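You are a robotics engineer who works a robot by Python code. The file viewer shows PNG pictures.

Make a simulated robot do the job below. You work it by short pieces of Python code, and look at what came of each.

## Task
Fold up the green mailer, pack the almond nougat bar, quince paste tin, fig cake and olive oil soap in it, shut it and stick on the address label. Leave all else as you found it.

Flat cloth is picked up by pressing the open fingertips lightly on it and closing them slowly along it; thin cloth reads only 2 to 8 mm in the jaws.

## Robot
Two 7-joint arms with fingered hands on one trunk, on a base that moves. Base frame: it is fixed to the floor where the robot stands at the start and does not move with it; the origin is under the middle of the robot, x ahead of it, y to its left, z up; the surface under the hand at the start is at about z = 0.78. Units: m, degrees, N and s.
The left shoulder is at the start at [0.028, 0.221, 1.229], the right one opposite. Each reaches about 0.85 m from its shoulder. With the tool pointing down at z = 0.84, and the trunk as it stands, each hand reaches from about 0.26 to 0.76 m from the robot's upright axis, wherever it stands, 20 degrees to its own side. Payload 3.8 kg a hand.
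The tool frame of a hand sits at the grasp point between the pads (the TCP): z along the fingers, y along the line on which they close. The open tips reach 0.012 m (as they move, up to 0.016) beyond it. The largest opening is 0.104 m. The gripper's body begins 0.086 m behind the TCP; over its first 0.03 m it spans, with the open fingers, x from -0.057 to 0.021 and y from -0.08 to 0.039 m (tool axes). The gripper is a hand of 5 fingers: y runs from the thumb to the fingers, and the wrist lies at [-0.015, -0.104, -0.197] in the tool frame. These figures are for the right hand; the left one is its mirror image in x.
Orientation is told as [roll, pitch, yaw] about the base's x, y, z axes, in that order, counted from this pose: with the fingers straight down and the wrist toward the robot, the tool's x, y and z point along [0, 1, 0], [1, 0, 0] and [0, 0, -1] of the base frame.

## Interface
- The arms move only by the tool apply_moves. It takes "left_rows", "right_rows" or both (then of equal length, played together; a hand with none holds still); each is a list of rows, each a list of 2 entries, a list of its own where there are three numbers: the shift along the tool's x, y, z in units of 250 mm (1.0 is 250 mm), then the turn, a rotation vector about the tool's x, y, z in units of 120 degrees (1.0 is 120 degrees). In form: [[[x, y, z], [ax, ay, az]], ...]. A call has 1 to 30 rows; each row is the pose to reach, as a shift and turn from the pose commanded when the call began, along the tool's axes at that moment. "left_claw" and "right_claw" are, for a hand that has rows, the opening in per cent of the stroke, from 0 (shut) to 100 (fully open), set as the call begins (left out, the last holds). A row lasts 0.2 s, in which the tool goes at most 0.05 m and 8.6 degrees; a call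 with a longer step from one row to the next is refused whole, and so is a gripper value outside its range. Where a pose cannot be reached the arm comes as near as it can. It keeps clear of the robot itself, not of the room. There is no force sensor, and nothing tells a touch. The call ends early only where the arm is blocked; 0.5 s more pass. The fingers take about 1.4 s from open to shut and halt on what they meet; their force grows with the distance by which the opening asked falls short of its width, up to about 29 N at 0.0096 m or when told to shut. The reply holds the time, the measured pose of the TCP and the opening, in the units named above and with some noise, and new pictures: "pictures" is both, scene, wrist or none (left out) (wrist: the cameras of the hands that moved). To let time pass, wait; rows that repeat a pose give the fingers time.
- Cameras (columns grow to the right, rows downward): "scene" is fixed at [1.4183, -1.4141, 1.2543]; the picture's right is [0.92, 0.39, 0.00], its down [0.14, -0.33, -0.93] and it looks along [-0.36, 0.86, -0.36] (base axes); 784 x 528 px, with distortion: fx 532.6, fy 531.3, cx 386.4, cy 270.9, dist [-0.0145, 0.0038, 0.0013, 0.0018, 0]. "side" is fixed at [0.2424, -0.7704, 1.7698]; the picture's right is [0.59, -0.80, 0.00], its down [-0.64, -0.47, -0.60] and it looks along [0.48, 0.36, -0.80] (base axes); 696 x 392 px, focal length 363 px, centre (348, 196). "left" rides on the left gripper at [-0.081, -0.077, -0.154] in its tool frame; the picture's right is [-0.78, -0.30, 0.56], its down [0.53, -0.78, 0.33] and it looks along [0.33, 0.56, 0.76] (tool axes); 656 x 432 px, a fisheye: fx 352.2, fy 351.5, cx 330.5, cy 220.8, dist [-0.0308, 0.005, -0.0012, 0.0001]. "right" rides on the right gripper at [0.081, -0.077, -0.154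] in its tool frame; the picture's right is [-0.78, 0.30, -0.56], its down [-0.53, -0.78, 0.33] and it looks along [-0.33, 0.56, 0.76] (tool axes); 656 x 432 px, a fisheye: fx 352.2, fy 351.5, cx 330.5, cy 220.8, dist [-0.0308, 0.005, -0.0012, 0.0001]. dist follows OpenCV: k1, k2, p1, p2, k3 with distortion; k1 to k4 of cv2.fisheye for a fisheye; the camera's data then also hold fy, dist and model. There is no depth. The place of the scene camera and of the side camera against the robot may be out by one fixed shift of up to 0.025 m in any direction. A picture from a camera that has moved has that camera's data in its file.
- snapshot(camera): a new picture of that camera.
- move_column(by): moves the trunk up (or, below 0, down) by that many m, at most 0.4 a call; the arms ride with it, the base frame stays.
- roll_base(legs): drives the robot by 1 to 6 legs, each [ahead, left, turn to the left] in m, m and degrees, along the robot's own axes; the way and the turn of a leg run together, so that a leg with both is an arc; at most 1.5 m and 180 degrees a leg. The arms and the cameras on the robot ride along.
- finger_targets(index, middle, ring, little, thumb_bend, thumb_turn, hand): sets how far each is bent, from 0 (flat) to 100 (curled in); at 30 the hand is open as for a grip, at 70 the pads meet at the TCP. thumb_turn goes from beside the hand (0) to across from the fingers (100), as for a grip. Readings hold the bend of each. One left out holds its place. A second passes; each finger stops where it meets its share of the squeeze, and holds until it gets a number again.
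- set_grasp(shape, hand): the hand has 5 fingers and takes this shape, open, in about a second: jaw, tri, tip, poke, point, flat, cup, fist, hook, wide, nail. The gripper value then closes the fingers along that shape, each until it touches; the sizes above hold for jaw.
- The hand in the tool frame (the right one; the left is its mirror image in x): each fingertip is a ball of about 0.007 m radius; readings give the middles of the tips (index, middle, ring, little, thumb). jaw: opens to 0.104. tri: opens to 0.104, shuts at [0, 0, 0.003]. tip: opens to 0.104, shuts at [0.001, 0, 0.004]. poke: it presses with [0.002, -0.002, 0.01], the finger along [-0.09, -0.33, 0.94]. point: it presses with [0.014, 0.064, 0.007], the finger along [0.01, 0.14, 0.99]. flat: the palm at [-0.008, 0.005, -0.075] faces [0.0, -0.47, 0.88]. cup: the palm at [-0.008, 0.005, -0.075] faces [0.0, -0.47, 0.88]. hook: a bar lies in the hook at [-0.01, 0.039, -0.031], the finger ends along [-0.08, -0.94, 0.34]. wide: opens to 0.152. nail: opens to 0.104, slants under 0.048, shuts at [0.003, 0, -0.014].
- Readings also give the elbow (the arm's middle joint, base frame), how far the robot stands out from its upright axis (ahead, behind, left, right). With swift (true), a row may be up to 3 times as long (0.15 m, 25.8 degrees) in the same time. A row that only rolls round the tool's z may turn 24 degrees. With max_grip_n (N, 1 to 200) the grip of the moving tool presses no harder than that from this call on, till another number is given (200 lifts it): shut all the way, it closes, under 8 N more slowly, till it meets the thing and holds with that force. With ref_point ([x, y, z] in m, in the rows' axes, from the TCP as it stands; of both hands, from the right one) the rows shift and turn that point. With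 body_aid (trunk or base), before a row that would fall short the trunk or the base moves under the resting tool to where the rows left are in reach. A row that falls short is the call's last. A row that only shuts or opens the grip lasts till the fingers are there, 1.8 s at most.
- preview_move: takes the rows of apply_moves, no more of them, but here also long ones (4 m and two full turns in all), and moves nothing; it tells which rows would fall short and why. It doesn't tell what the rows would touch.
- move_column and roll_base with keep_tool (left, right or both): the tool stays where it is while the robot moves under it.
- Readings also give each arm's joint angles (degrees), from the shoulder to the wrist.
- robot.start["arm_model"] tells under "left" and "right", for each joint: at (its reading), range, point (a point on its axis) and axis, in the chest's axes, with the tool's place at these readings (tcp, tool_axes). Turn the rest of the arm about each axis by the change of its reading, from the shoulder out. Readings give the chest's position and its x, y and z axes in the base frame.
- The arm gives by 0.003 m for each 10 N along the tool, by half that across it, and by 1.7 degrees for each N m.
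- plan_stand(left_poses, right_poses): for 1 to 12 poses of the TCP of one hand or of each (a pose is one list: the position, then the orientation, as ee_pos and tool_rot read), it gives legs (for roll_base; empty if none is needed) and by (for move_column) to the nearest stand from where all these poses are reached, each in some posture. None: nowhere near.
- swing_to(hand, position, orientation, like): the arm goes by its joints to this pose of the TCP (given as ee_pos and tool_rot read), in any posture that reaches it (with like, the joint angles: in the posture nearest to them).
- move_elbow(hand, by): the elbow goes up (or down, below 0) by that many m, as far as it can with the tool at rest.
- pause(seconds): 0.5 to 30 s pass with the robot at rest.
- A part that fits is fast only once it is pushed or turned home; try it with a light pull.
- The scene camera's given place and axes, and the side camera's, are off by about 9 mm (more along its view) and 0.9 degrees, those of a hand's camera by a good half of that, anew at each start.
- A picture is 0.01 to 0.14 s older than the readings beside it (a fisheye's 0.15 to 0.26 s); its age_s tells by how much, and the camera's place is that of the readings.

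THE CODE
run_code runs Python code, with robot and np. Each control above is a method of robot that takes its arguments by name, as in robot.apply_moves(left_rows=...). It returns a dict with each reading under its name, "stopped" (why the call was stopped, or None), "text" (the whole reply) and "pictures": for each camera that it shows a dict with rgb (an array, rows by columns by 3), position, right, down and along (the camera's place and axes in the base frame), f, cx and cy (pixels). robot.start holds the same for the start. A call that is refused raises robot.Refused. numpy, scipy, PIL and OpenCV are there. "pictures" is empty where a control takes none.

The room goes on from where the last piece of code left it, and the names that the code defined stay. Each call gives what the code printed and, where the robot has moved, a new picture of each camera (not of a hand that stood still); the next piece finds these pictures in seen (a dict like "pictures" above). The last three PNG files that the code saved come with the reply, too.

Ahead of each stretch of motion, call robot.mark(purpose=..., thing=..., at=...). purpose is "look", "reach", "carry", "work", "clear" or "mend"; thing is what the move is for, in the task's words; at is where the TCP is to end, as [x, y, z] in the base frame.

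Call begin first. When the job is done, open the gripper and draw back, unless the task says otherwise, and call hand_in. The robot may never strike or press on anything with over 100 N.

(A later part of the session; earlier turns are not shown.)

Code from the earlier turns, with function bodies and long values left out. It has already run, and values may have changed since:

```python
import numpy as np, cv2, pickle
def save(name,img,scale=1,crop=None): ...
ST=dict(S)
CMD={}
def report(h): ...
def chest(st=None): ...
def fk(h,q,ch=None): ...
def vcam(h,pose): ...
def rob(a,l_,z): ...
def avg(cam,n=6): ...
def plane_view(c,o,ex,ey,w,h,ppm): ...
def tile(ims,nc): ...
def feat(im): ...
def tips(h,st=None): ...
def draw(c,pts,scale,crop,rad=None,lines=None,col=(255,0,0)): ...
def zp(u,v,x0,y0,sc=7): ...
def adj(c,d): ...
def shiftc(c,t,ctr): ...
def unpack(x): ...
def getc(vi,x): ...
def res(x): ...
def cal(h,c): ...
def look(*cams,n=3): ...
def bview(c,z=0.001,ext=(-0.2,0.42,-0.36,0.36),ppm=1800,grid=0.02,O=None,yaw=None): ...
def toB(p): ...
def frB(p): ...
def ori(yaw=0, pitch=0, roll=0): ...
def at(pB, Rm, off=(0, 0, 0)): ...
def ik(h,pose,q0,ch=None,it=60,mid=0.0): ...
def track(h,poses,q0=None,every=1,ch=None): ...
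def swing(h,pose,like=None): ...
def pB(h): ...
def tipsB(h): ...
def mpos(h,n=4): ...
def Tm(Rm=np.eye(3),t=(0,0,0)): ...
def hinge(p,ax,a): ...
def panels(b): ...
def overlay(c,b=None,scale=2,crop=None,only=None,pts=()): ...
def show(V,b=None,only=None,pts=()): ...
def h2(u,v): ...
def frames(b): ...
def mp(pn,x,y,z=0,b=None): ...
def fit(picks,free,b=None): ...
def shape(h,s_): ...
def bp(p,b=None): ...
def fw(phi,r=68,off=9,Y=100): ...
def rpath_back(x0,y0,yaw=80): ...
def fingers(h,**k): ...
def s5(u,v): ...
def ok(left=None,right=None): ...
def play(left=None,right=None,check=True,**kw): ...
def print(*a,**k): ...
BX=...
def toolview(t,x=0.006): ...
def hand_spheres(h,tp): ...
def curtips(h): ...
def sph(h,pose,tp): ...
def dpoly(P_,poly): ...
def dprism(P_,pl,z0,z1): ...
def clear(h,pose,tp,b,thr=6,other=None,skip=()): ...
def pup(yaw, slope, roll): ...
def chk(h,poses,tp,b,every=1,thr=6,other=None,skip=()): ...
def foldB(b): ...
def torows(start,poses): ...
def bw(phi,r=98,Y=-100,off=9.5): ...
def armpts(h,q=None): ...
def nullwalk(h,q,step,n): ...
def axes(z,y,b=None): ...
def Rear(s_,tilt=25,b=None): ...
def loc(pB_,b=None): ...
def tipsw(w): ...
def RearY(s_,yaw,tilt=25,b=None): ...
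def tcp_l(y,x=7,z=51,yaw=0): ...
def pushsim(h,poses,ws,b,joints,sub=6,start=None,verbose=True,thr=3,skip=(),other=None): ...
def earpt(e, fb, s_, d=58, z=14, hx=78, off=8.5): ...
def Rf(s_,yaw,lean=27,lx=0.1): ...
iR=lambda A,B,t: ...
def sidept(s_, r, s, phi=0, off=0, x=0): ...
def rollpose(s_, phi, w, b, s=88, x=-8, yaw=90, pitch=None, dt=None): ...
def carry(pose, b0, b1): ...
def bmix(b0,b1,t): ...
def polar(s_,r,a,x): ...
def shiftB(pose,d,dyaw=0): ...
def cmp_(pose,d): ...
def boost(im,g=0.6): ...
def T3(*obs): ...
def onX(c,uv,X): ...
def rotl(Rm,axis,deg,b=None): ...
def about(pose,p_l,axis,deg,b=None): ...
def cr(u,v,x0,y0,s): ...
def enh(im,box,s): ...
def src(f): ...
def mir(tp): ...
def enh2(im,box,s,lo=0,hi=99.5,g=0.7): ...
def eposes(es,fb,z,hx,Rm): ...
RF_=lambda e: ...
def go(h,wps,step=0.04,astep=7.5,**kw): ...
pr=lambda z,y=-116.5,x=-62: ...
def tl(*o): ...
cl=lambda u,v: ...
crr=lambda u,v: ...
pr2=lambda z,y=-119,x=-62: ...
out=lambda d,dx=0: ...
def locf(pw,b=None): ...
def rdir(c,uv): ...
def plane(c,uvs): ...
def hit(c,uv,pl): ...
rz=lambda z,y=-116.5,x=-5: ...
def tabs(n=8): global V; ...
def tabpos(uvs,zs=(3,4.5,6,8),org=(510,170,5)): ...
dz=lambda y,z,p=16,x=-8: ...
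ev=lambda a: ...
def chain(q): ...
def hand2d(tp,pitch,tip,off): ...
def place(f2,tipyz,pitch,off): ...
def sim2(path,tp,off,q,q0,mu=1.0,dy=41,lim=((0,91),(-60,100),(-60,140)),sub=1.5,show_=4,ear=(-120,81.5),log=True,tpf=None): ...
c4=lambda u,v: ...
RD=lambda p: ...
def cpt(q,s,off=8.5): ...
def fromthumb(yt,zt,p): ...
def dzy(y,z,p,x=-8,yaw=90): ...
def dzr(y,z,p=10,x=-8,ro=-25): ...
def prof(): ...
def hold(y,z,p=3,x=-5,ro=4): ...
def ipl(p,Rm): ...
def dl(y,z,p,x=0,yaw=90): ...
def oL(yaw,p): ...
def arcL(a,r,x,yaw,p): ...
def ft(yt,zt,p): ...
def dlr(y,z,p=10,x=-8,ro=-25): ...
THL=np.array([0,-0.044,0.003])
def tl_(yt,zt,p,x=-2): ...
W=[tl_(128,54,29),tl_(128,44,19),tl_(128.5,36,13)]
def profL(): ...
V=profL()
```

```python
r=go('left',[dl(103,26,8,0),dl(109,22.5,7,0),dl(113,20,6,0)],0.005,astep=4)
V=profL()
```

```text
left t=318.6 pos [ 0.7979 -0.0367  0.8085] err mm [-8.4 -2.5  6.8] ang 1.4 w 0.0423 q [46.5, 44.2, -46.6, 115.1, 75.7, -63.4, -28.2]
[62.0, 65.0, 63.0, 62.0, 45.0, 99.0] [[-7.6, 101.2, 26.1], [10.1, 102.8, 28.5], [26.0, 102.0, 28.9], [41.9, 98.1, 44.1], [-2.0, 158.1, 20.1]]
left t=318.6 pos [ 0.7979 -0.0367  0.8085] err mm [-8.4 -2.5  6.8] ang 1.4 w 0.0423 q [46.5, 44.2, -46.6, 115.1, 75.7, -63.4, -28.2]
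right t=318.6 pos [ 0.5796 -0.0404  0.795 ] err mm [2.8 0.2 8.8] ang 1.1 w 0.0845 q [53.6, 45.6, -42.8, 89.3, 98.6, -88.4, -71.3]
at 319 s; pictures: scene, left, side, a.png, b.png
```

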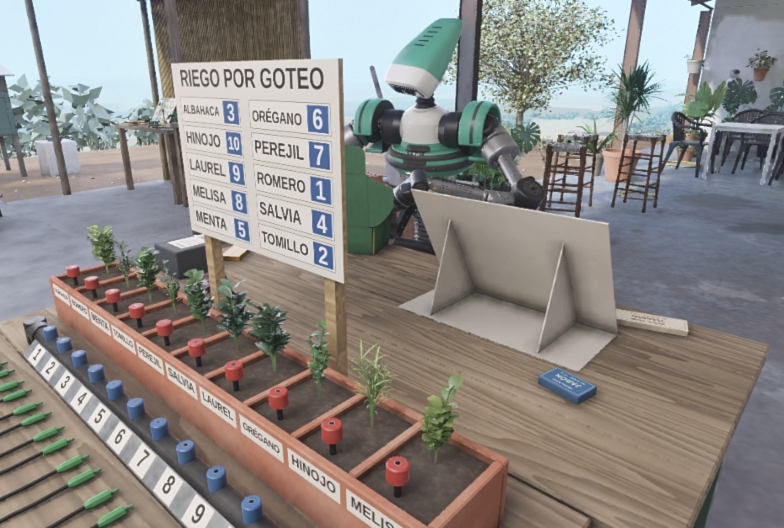

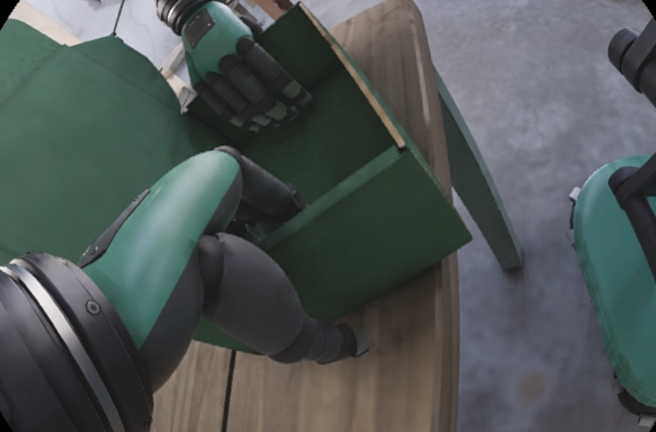

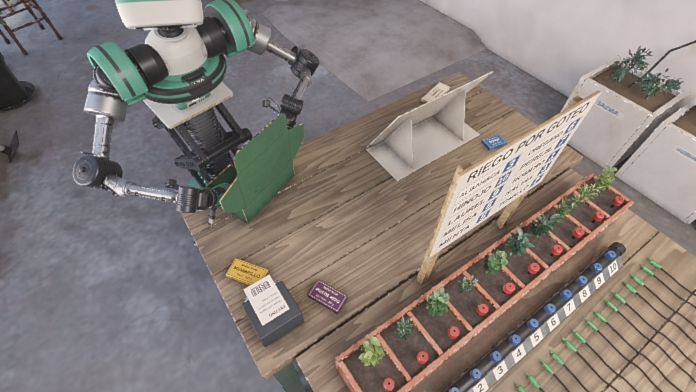

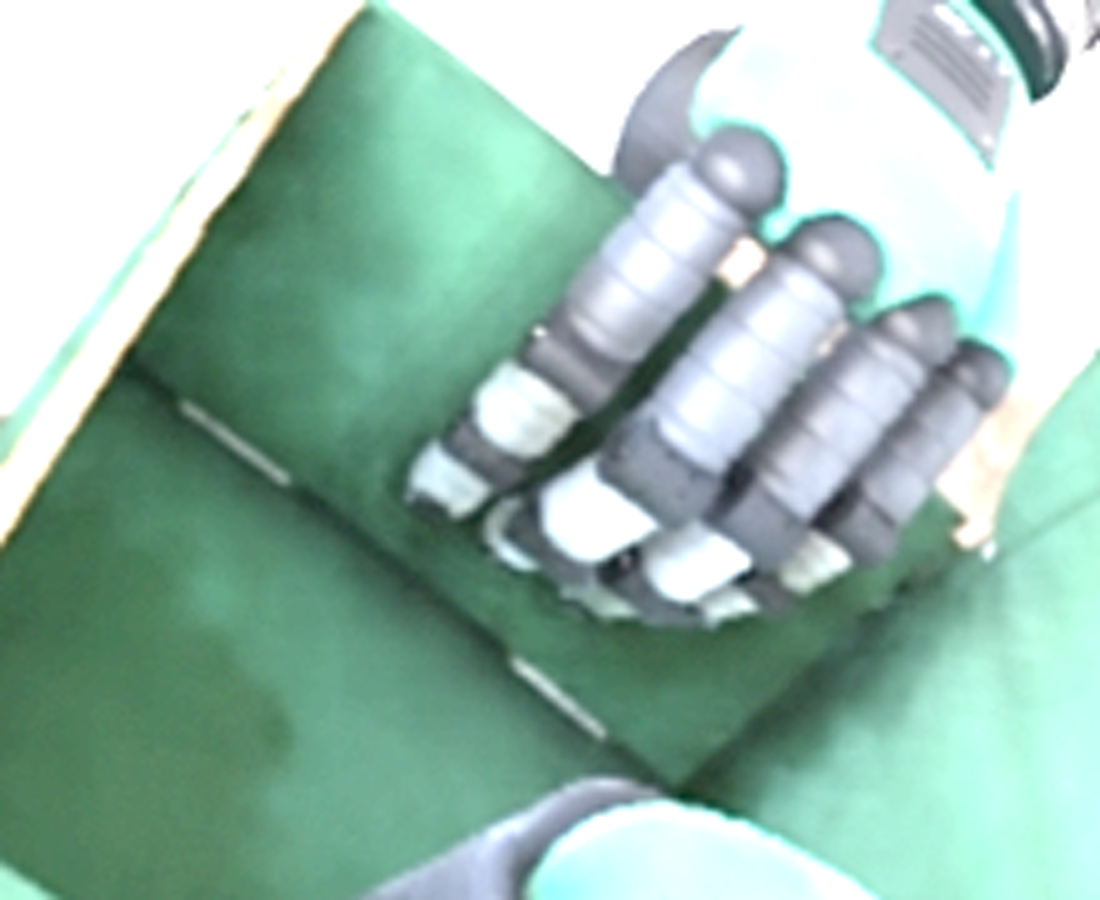

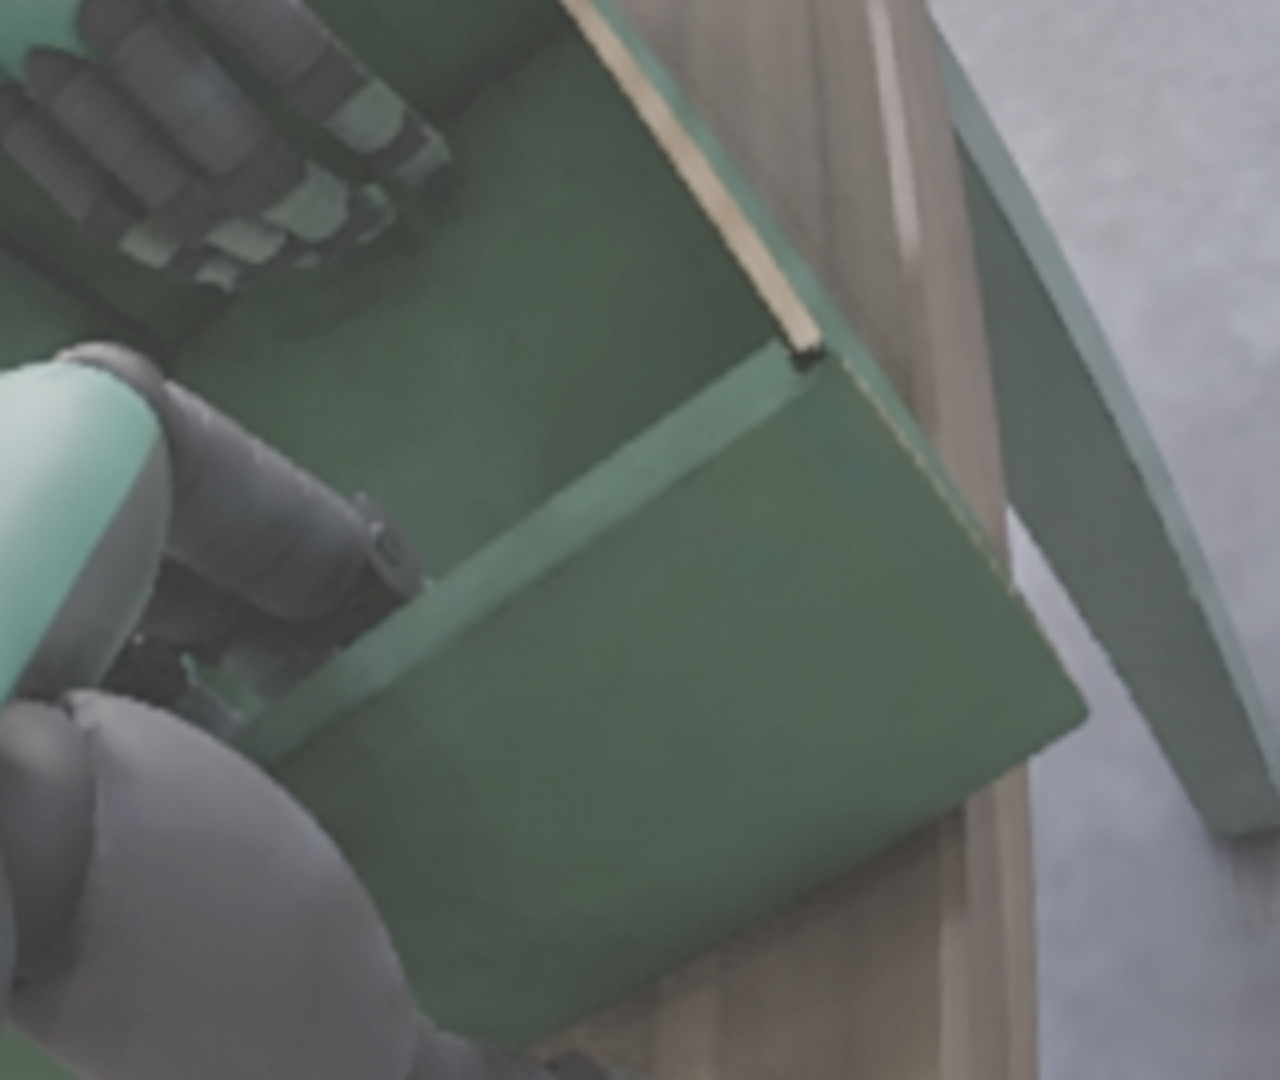

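```python
robot.mark(purpose='mend',thing='green mailer: ease the left tabs over the floor',at=[float(v) for v in dl(111,31,6,0)[0]])
r=go('left',[dl(110.5,25,6,0),dl(111,32,6,0)],0.004,astep=4)
V=profL()
```

```text
left t=320.0 pos [ 0.8001 -0.0366  0.8121] err mm [-4.2 -2.3 -1.6] ang 0.6 w 0.0409 q [47.3, 44.1, -46.6, 115.3, 75.8, -64.7, -27.2]
[66.0, 63.0, 66.0, 62.0, 45.0, 99.0] [[-10.5, 104.7, 31.4], [9.1, 105.2, 28.6], [25.1, 106.4, 34.2], [42.1, 100.2, 47.2], [-2.0, 160.4, 24.3]]
left t=320.0 pos [ 0.8001 -0.0366  0.8121] err mm [-4.2 -2.3 -1.6] ang 0.6 w 0.0409 q [47.3, 44.1, -46.6, 115.3, 75.8, -64.7, -27.2]
right t=320.0 pos [ 0.5801 -0.0408  0.795 ] err mm [ 3.3 -0.2  8.8] ang 0.9 w 0.0845 q [53.7, 45.6, -42.8, 89.5, 98.6, -88.4, -71.1]
at 320 s; pictures: scene, left, side, a.png, b.png
```

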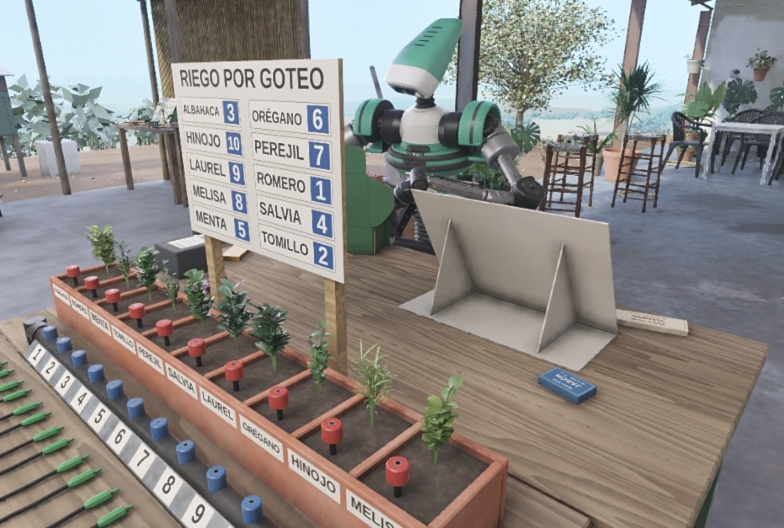

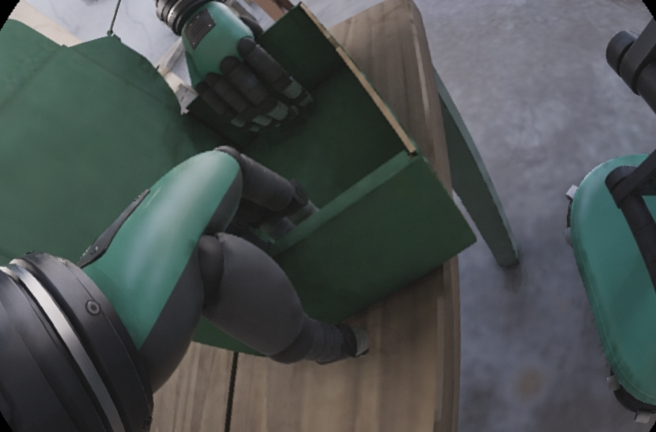

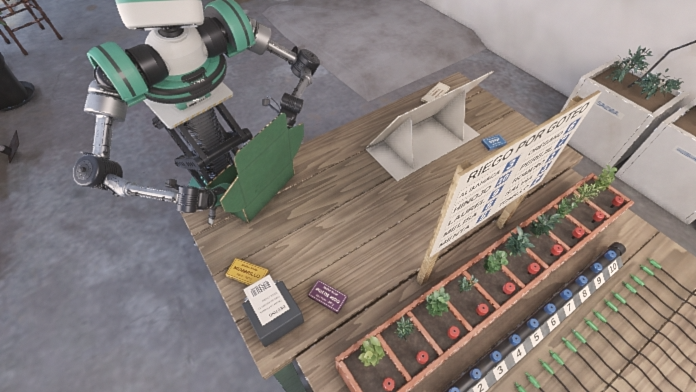

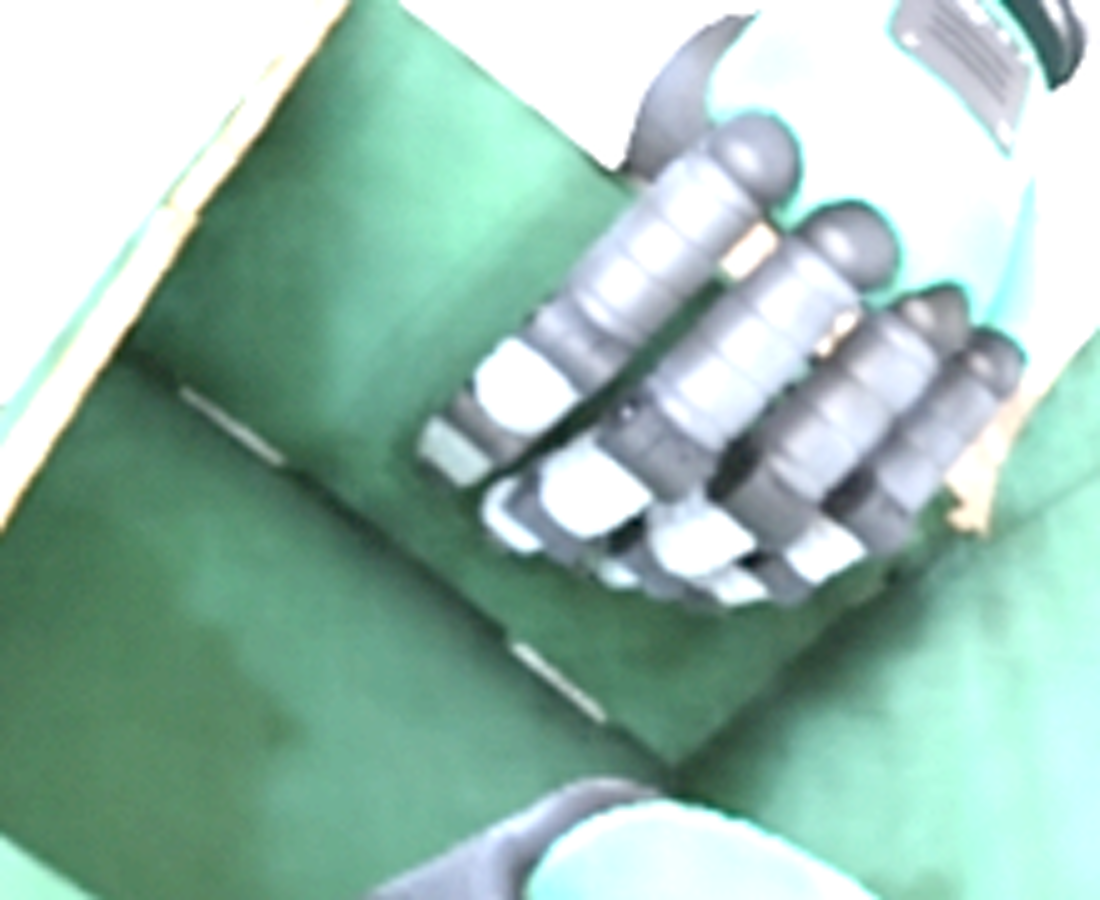

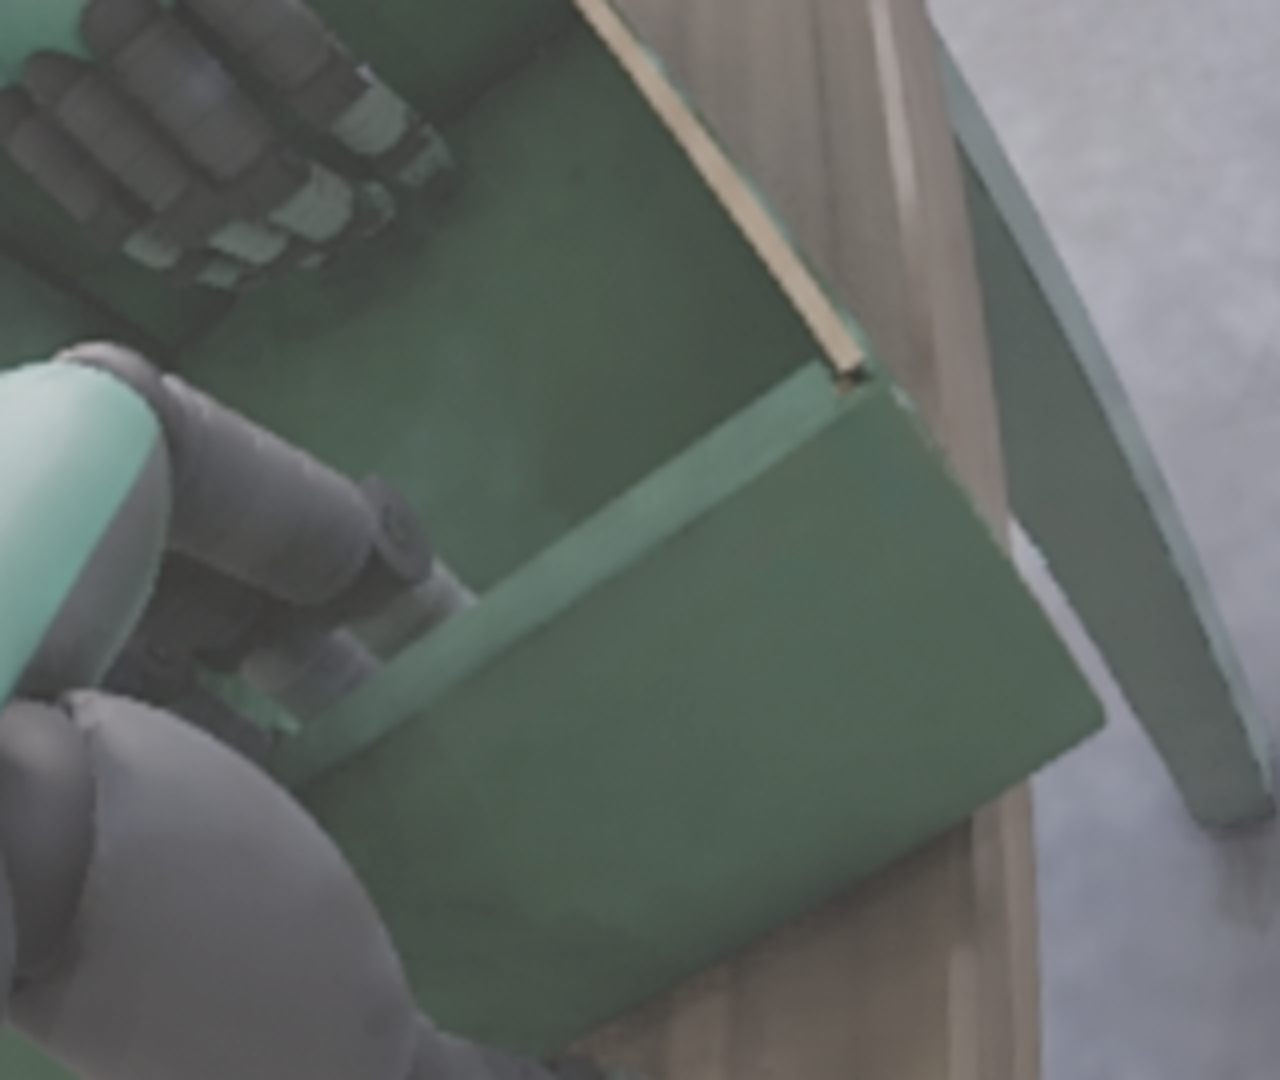

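```python
V=look('side','left','right',n=8)
show(V,dict(BX,iL=165))
```

```text
at 320 s; pictures: a.png, b.png, c.png
```

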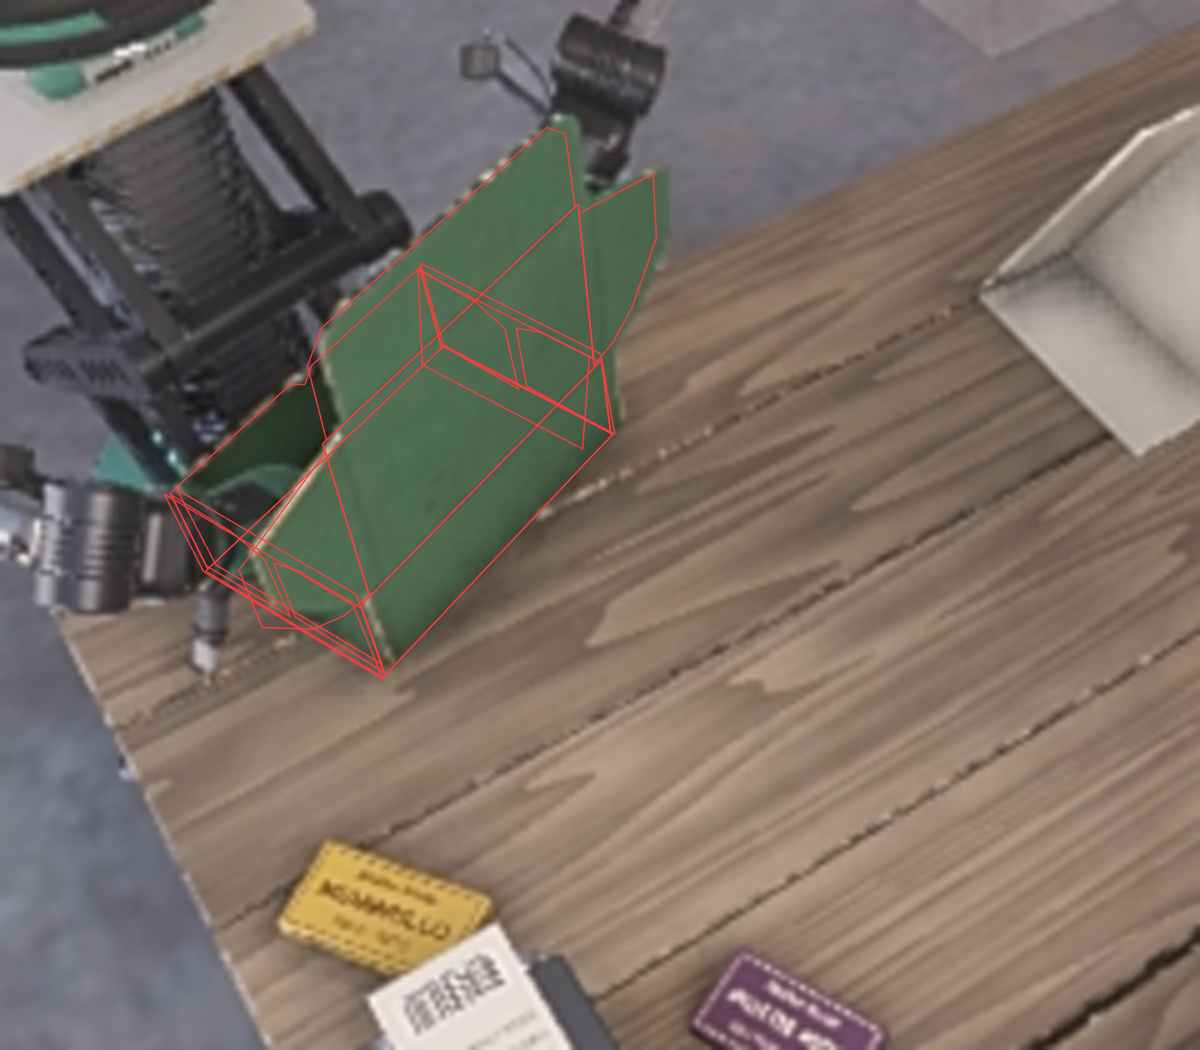

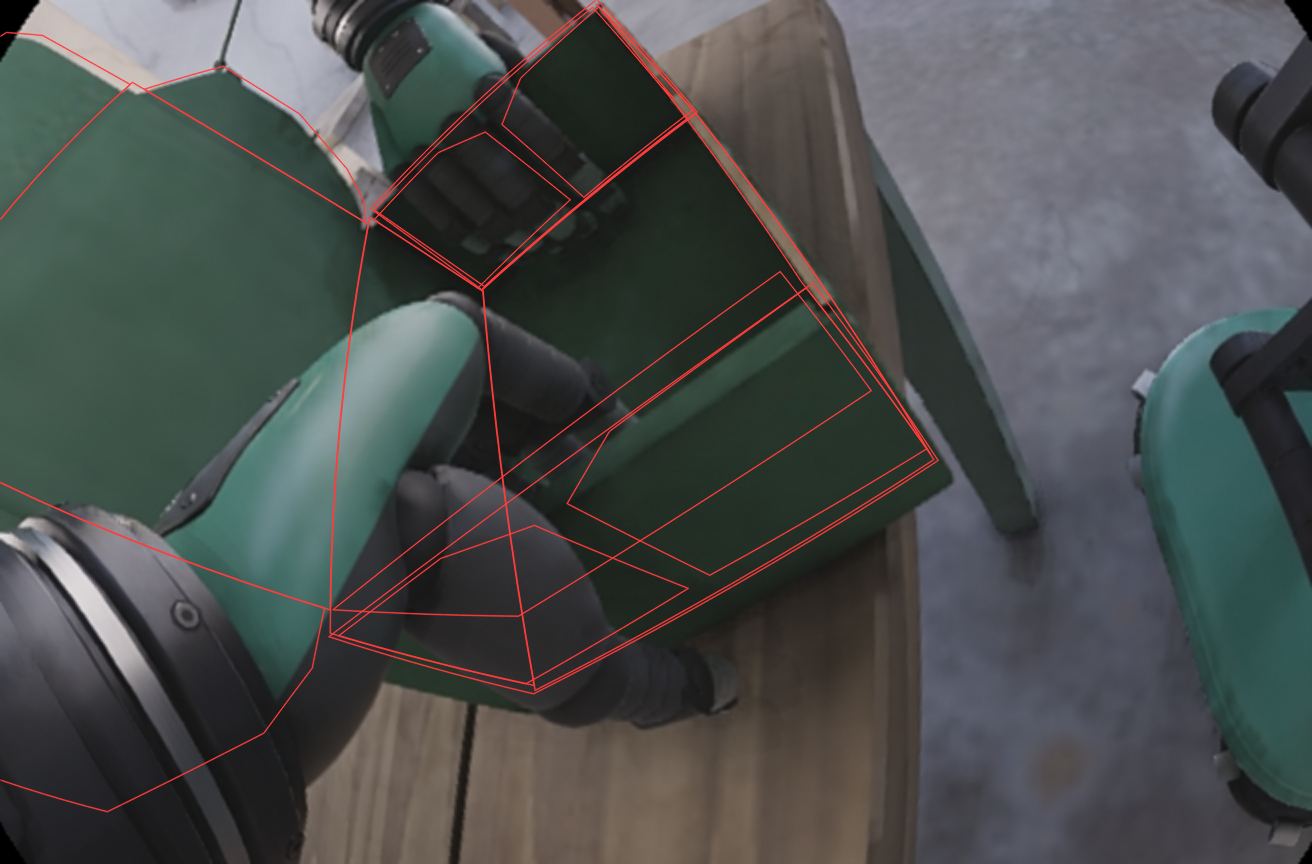

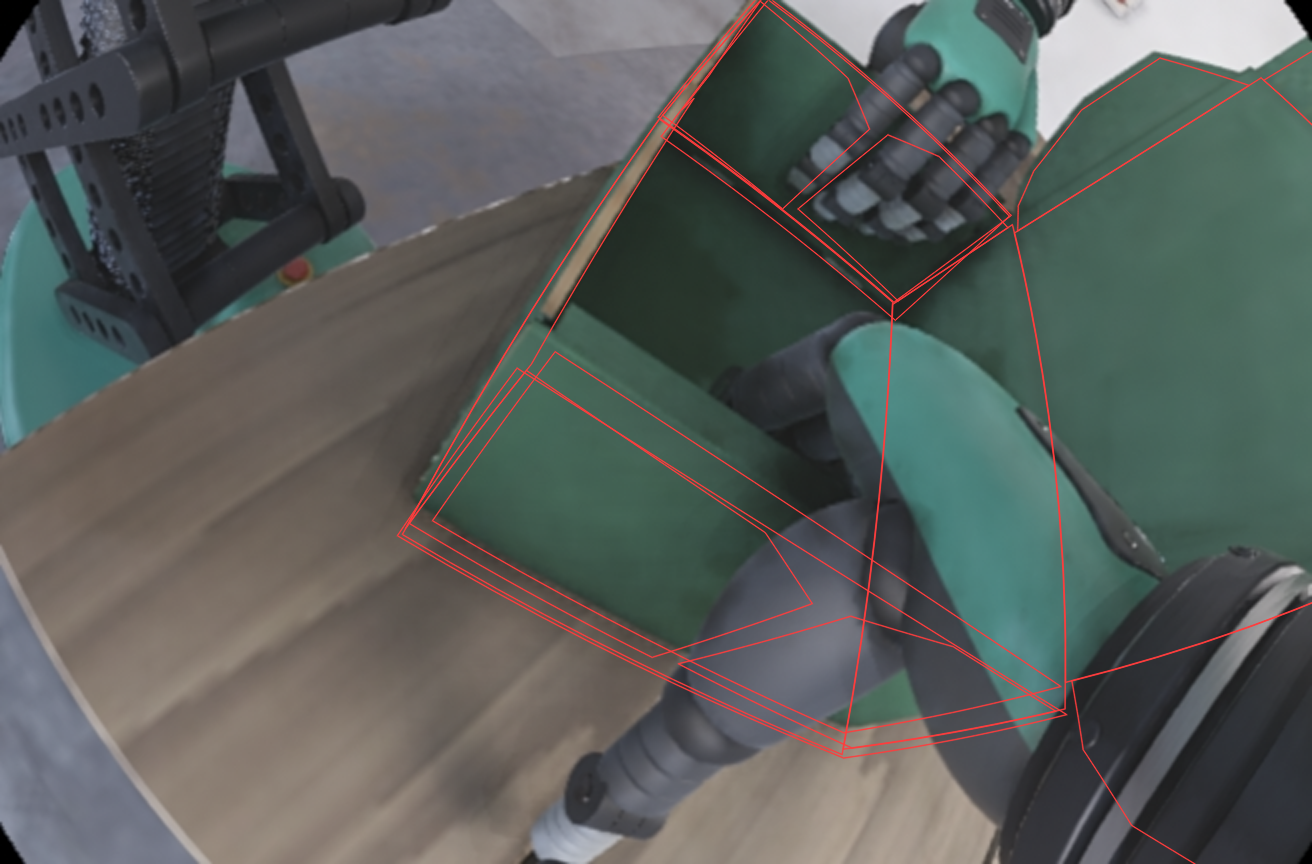

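```python
robot.mark(purpose='work',thing='green mailer: squeeze the left inner panel to the wall',at=[float(v) for v in dl(107.5,30,6,0)[0]])
r=play(left=[dl(107.5,30,6,0)],max_grip_n=200)
r=fingers('left',index=76,middle=76,ring=75,thumb_bend=60)
V=profL()
```

```text
left t=320.7 pos [ 0.797  -0.0361  0.8119] err mm [-3.8 -1.5  0.2] ang 0.6 w 0.0397 q [47.5, 43.5, -46.9, 115.1, 75.2, -64.7, -26.8]
[73.0, 72.0, 73.0, 62.0, 62.0, 100.0] [[-0.0078, 0.0019, -0.0013], [0.0123, 0.002, 0.0006], [0.0261, 0.0025, -0.0053], [0.0433, 0.0202, -0.0116], [-0.0008, -0.019, 0.0031]]
[73.0, 72.0, 73.0, 62.0, 62.0, 100.0] [[-8.6, 115.7, 31.5], [11.5, 115.5, 29.6], [25.3, 115.6, 35.5], [42.5, 98.5, 43.6], [-1.6, 136.1, 25.0]]
left t=322.6 pos [ 0.7986 -0.037   0.809 ] err mm [-2.2 -2.4 -2.7] ang 0.1 w 0.0069 q [47.5, 43.7, -47.0, 115.0, 75.1, -65.1, -26.7]
right t=322.6 pos [ 0.5797 -0.0414  0.794 ] err mm [ 2.9 -0.8  7.8] ang 0.7 w 0.0845 q [53.7, 45.7, -42.9, 89.3, 98.3, -88.3, -71.0]
at 323 s; pictures: scene, left, side, a.png, b.png
```

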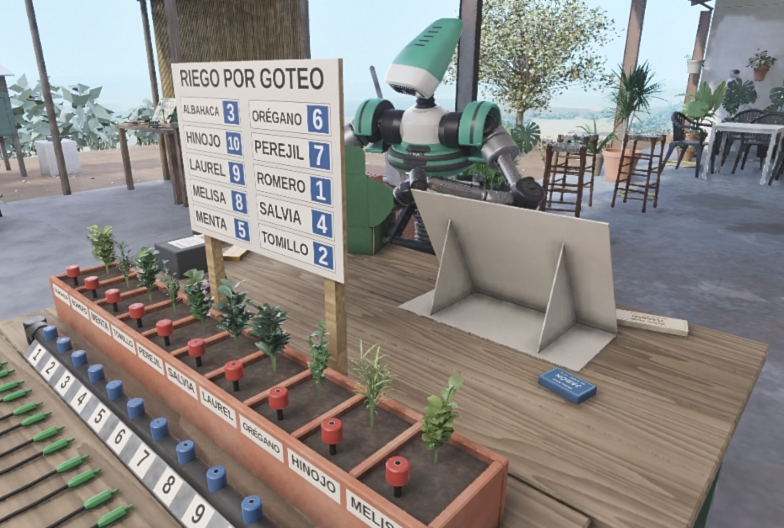

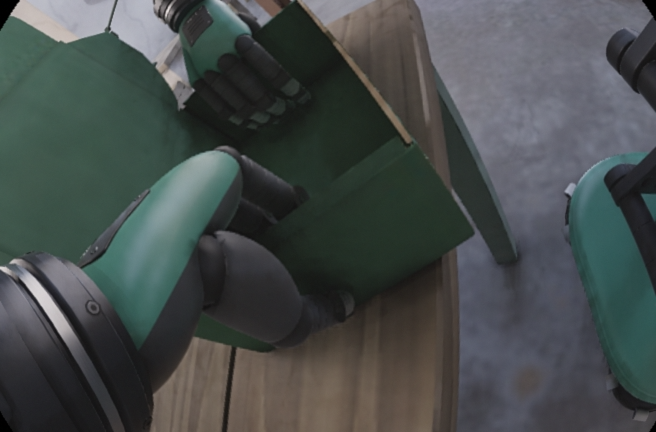

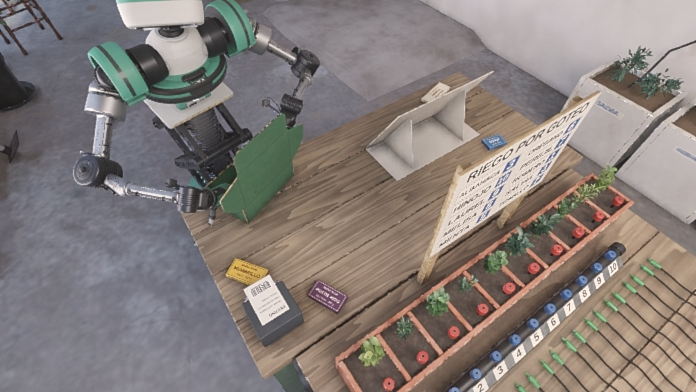

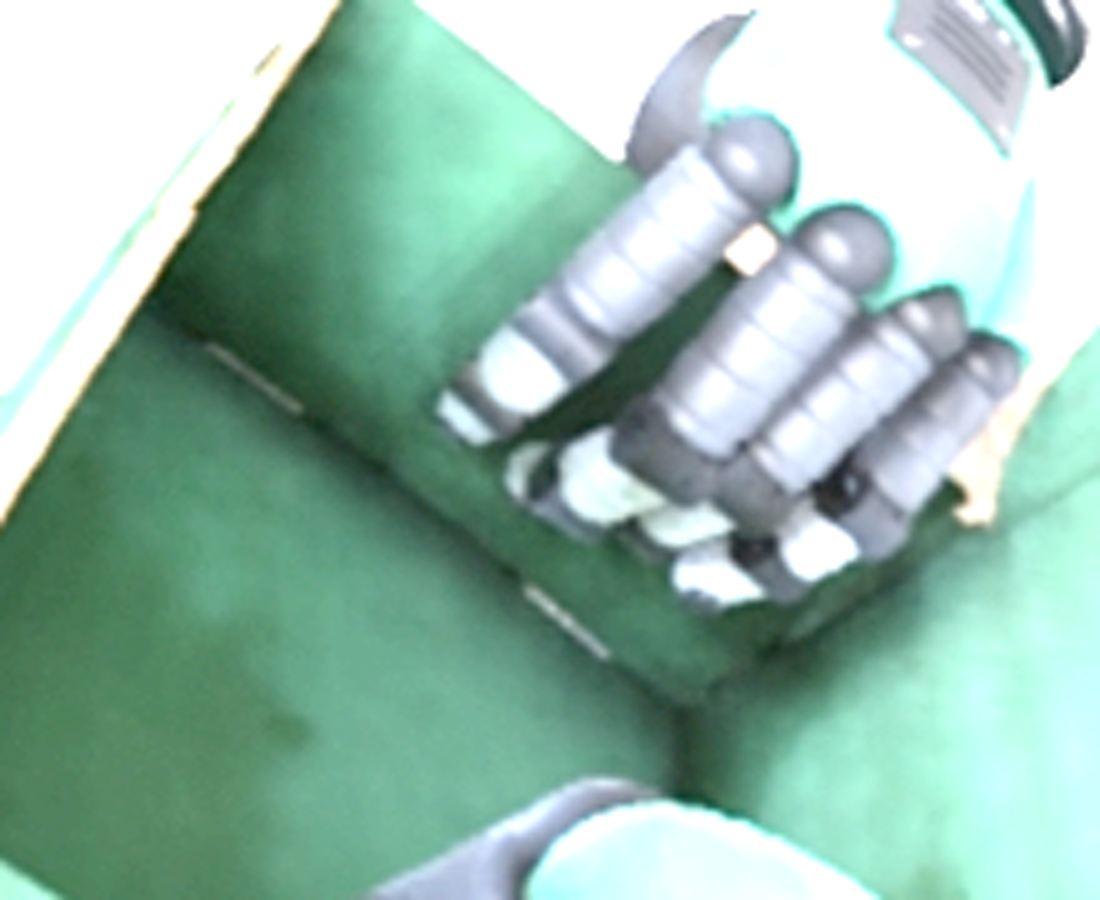

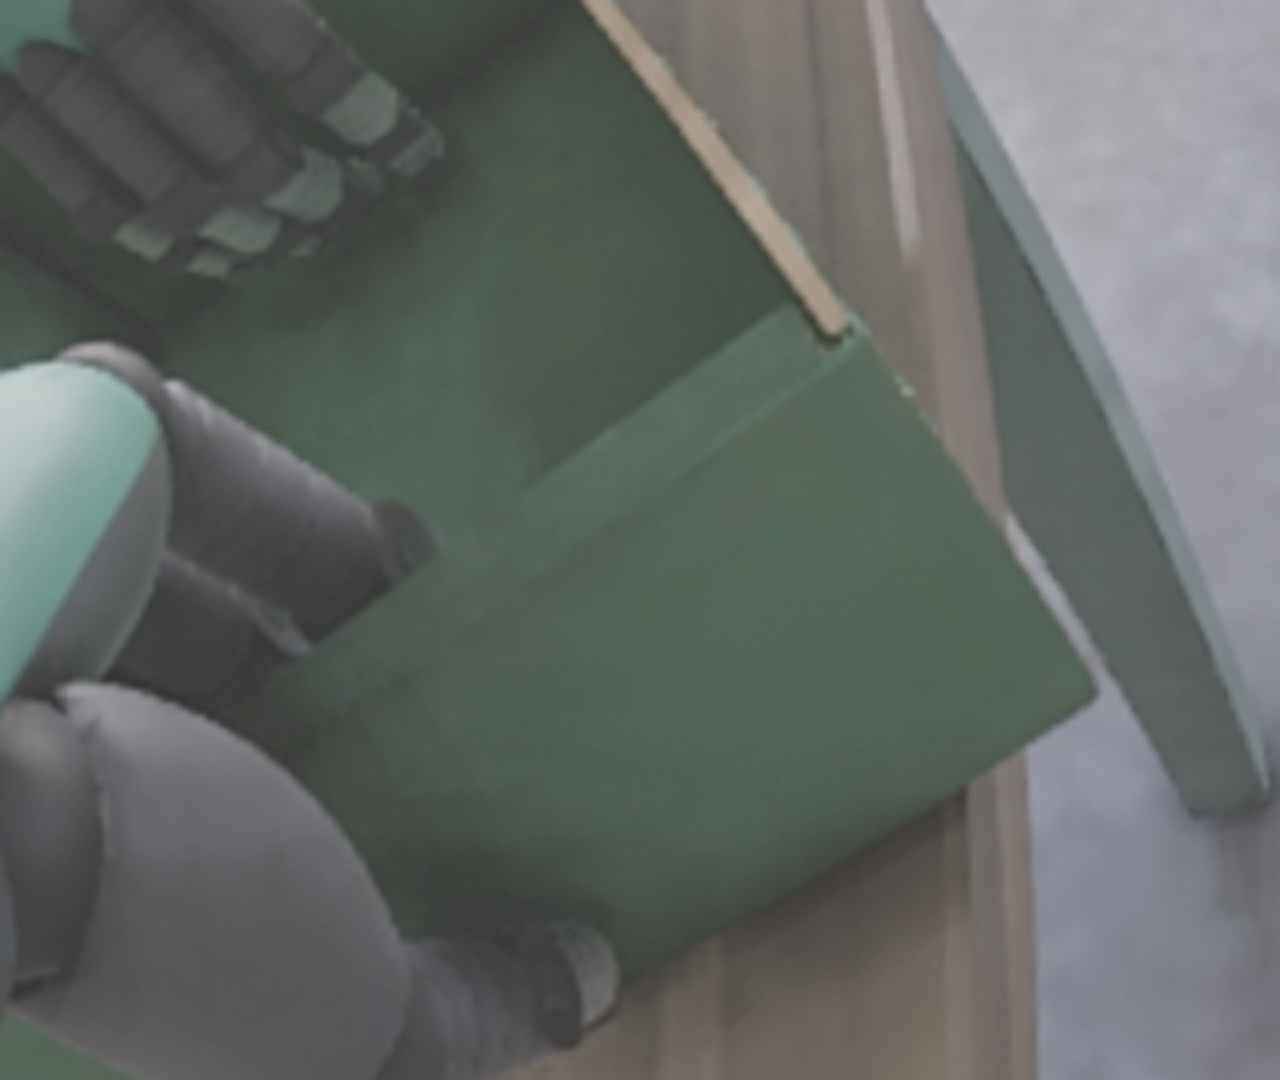

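```python
robot.mark(purpose='work',thing='green mailer: press the left ridge down',at=[float(v) for v in dlr(115,12)[0]])
r=fingers('left',thumb_bend=0)
print([np.round(loc(t),1).tolist() for t in tipsB('left')])
IXc=np.array(ST['left_fingertips'][0])
def dlr(y,z,p=10,x=-8,ro=-25):
    return about(at(bp([x,y,z]),oL(90,p),IXc),[x,y,z],[0,1,0],ro)
c0=loc(toB(CMD['left'][0]+CMD['left'][1]@IXc)*1000); print(np.round(c0,1))
V=profL()
```

```text
[73.0, 72.0, 73.0, 62.0, 0.0, 98.0] [[-0.0082, 0.0019, -0.0009], [0.0123, 0.002, 0.0006], [0.0261, 0.0025, -0.0053], [0.0433, 0.0202, -0.0116], [-0.0019, -0.0771, -0.0068]]
[[-9.9, 116.4, 32.9], [10.6, 116.2, 31.6], [24.3, 116.3, 37.6], [41.5, 99.5, 45.9], [-3.8, 195.6, 30.3]]
[-11.2 118.1  33.8]
[73.0, 72.0, 73.0, 62.0, 0.0, 98.0] [[-9.9, 116.4, 32.9], [10.6, 116.2, 31.6], [24.3, 116.3, 37.6], [41.5, 99.5, 45.9], [-3.8, 195.6, 30.3]]
left t=323.9 pos [ 0.7992 -0.036   0.8109] err mm [-1.6 -1.4 -0.8] ang 0.5 w 0.0653 q [47.3, 43.7, -46.9, 115.2, 75.0, -64.8, -26.6]
right t=323.9 pos [ 0.5797 -0.0413  0.794 ] err mm [ 2.9 -0.7  7.8] ang 0.6 w 0.0831 q [53.7, 45.6, -43.0, 89.3, 98.2, -88.3, -71.0]
at 324 s; pictures: scene, left, side, a.png, b.png
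```

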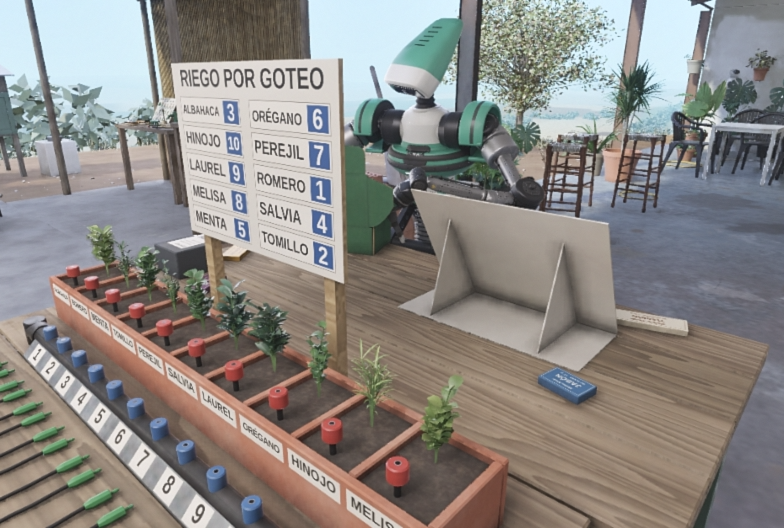

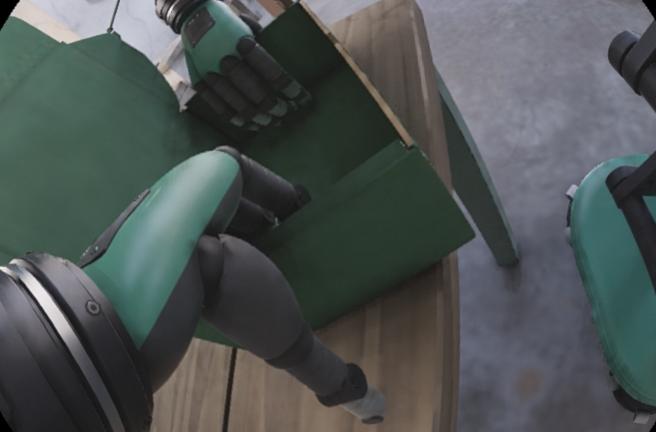

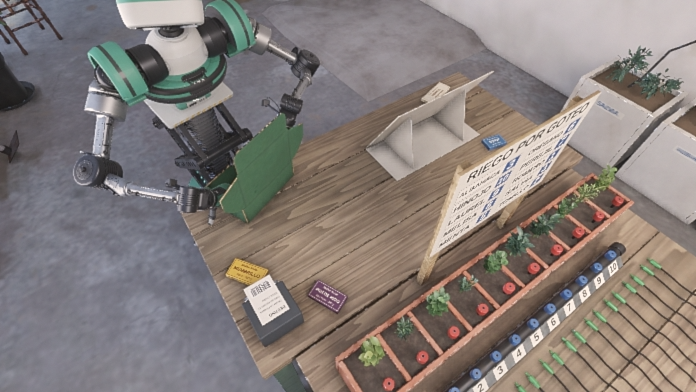

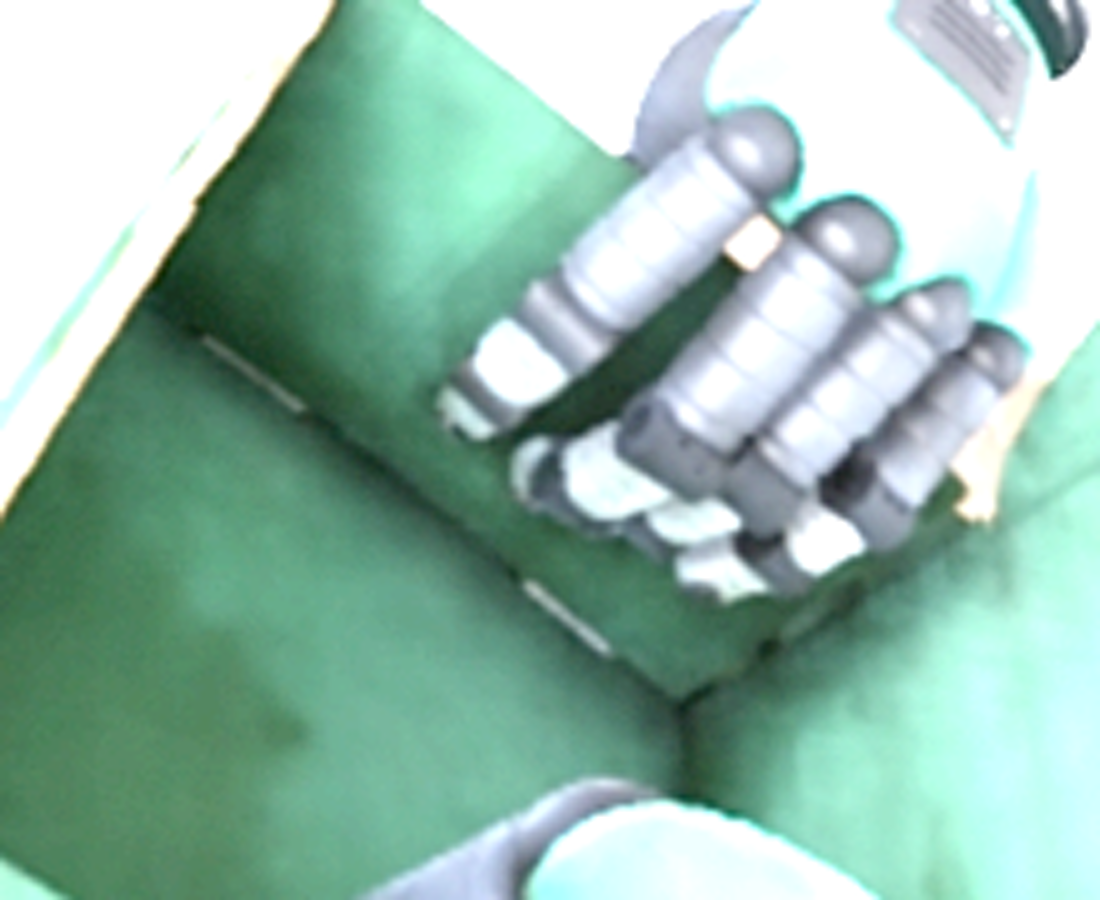

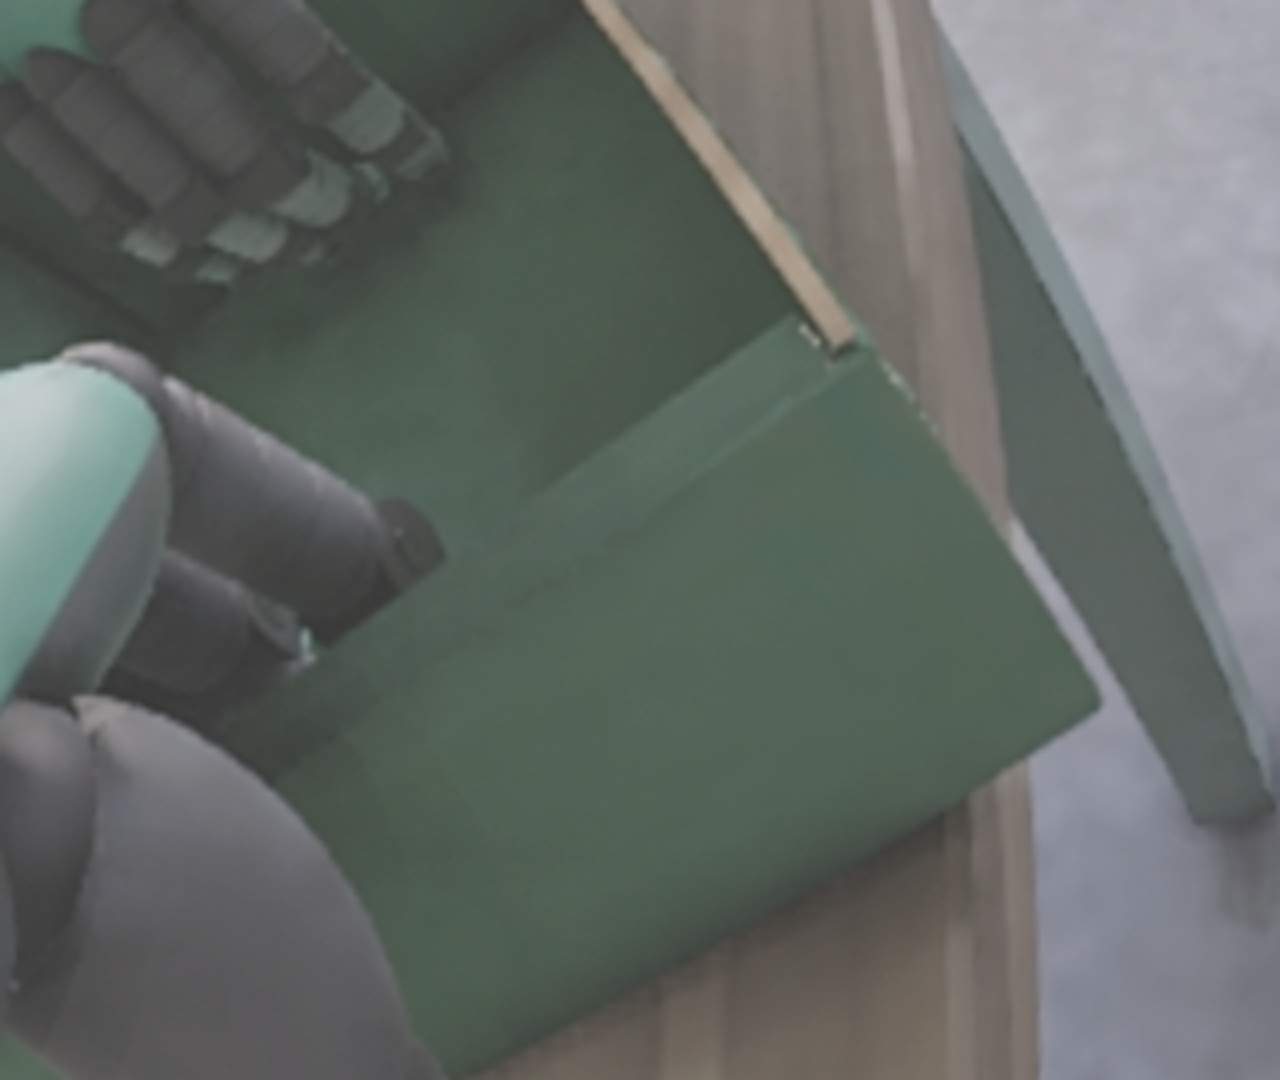

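```python
W=[dlr(117.3,30,8,-7,-12),dlr(117.3,22,10,-2,-25),dlr(118,14,10,-2,-25),dlr(118.5,8,10,-2,-25)]
r=go('left',W,0.005,astep=4)
def profL():
    V=look('left','right',n=8)
    print(ST['left_bend'],[np.round(loc(t),1).tolist() for t in tipsB('left')]); report('left'); report('right')
    save('a.png',enh2(V['right']['rgb'],(310,0,530,180),5,hi=75))
    save('b.png',enh2(V['left']['rgb'],(210,120,330,220),10,lo=1,hi=99,g=0.7))
    return V
V=profL()
```

```text
left t=326.8 pos [ 0.7968 -0.0422  0.7978] err mm [-5.   1.3  8.4] ang 0.7 w 0.0646 q [37.6, 49.7, -48.6, 126.4, 50.5, -48.1, -28.5]
[73.0, 72.0, 73.0, 62.0, 0.0, 98.0] [[-3.7, 113.6, 16.5], [15.6, 113.2, 23.6], [25.1, 115.1, 35.1], [37.6, 97.5, 50.2], [5.3, 192.4, 11.8]]
left t=326.8 pos [ 0.7968 -0.0422  0.7978] err mm [-5.   1.3  8.4] ang 0.7 w 0.0646 q [37.6, 49.7, -48.6, 126.4, 50.5, -48.1, -28.5]
right t=326.8 pos [ 0.5795 -0.041   0.7942] err mm [ 2.7 -0.4  8. ] ang 0.7 w 0.0839 q [53.7, 45.6, -43.0, 89.2, 98.2, -88.3, -71.1]
at 327 s; pictures: scene, left, side, a.png, b.png
```

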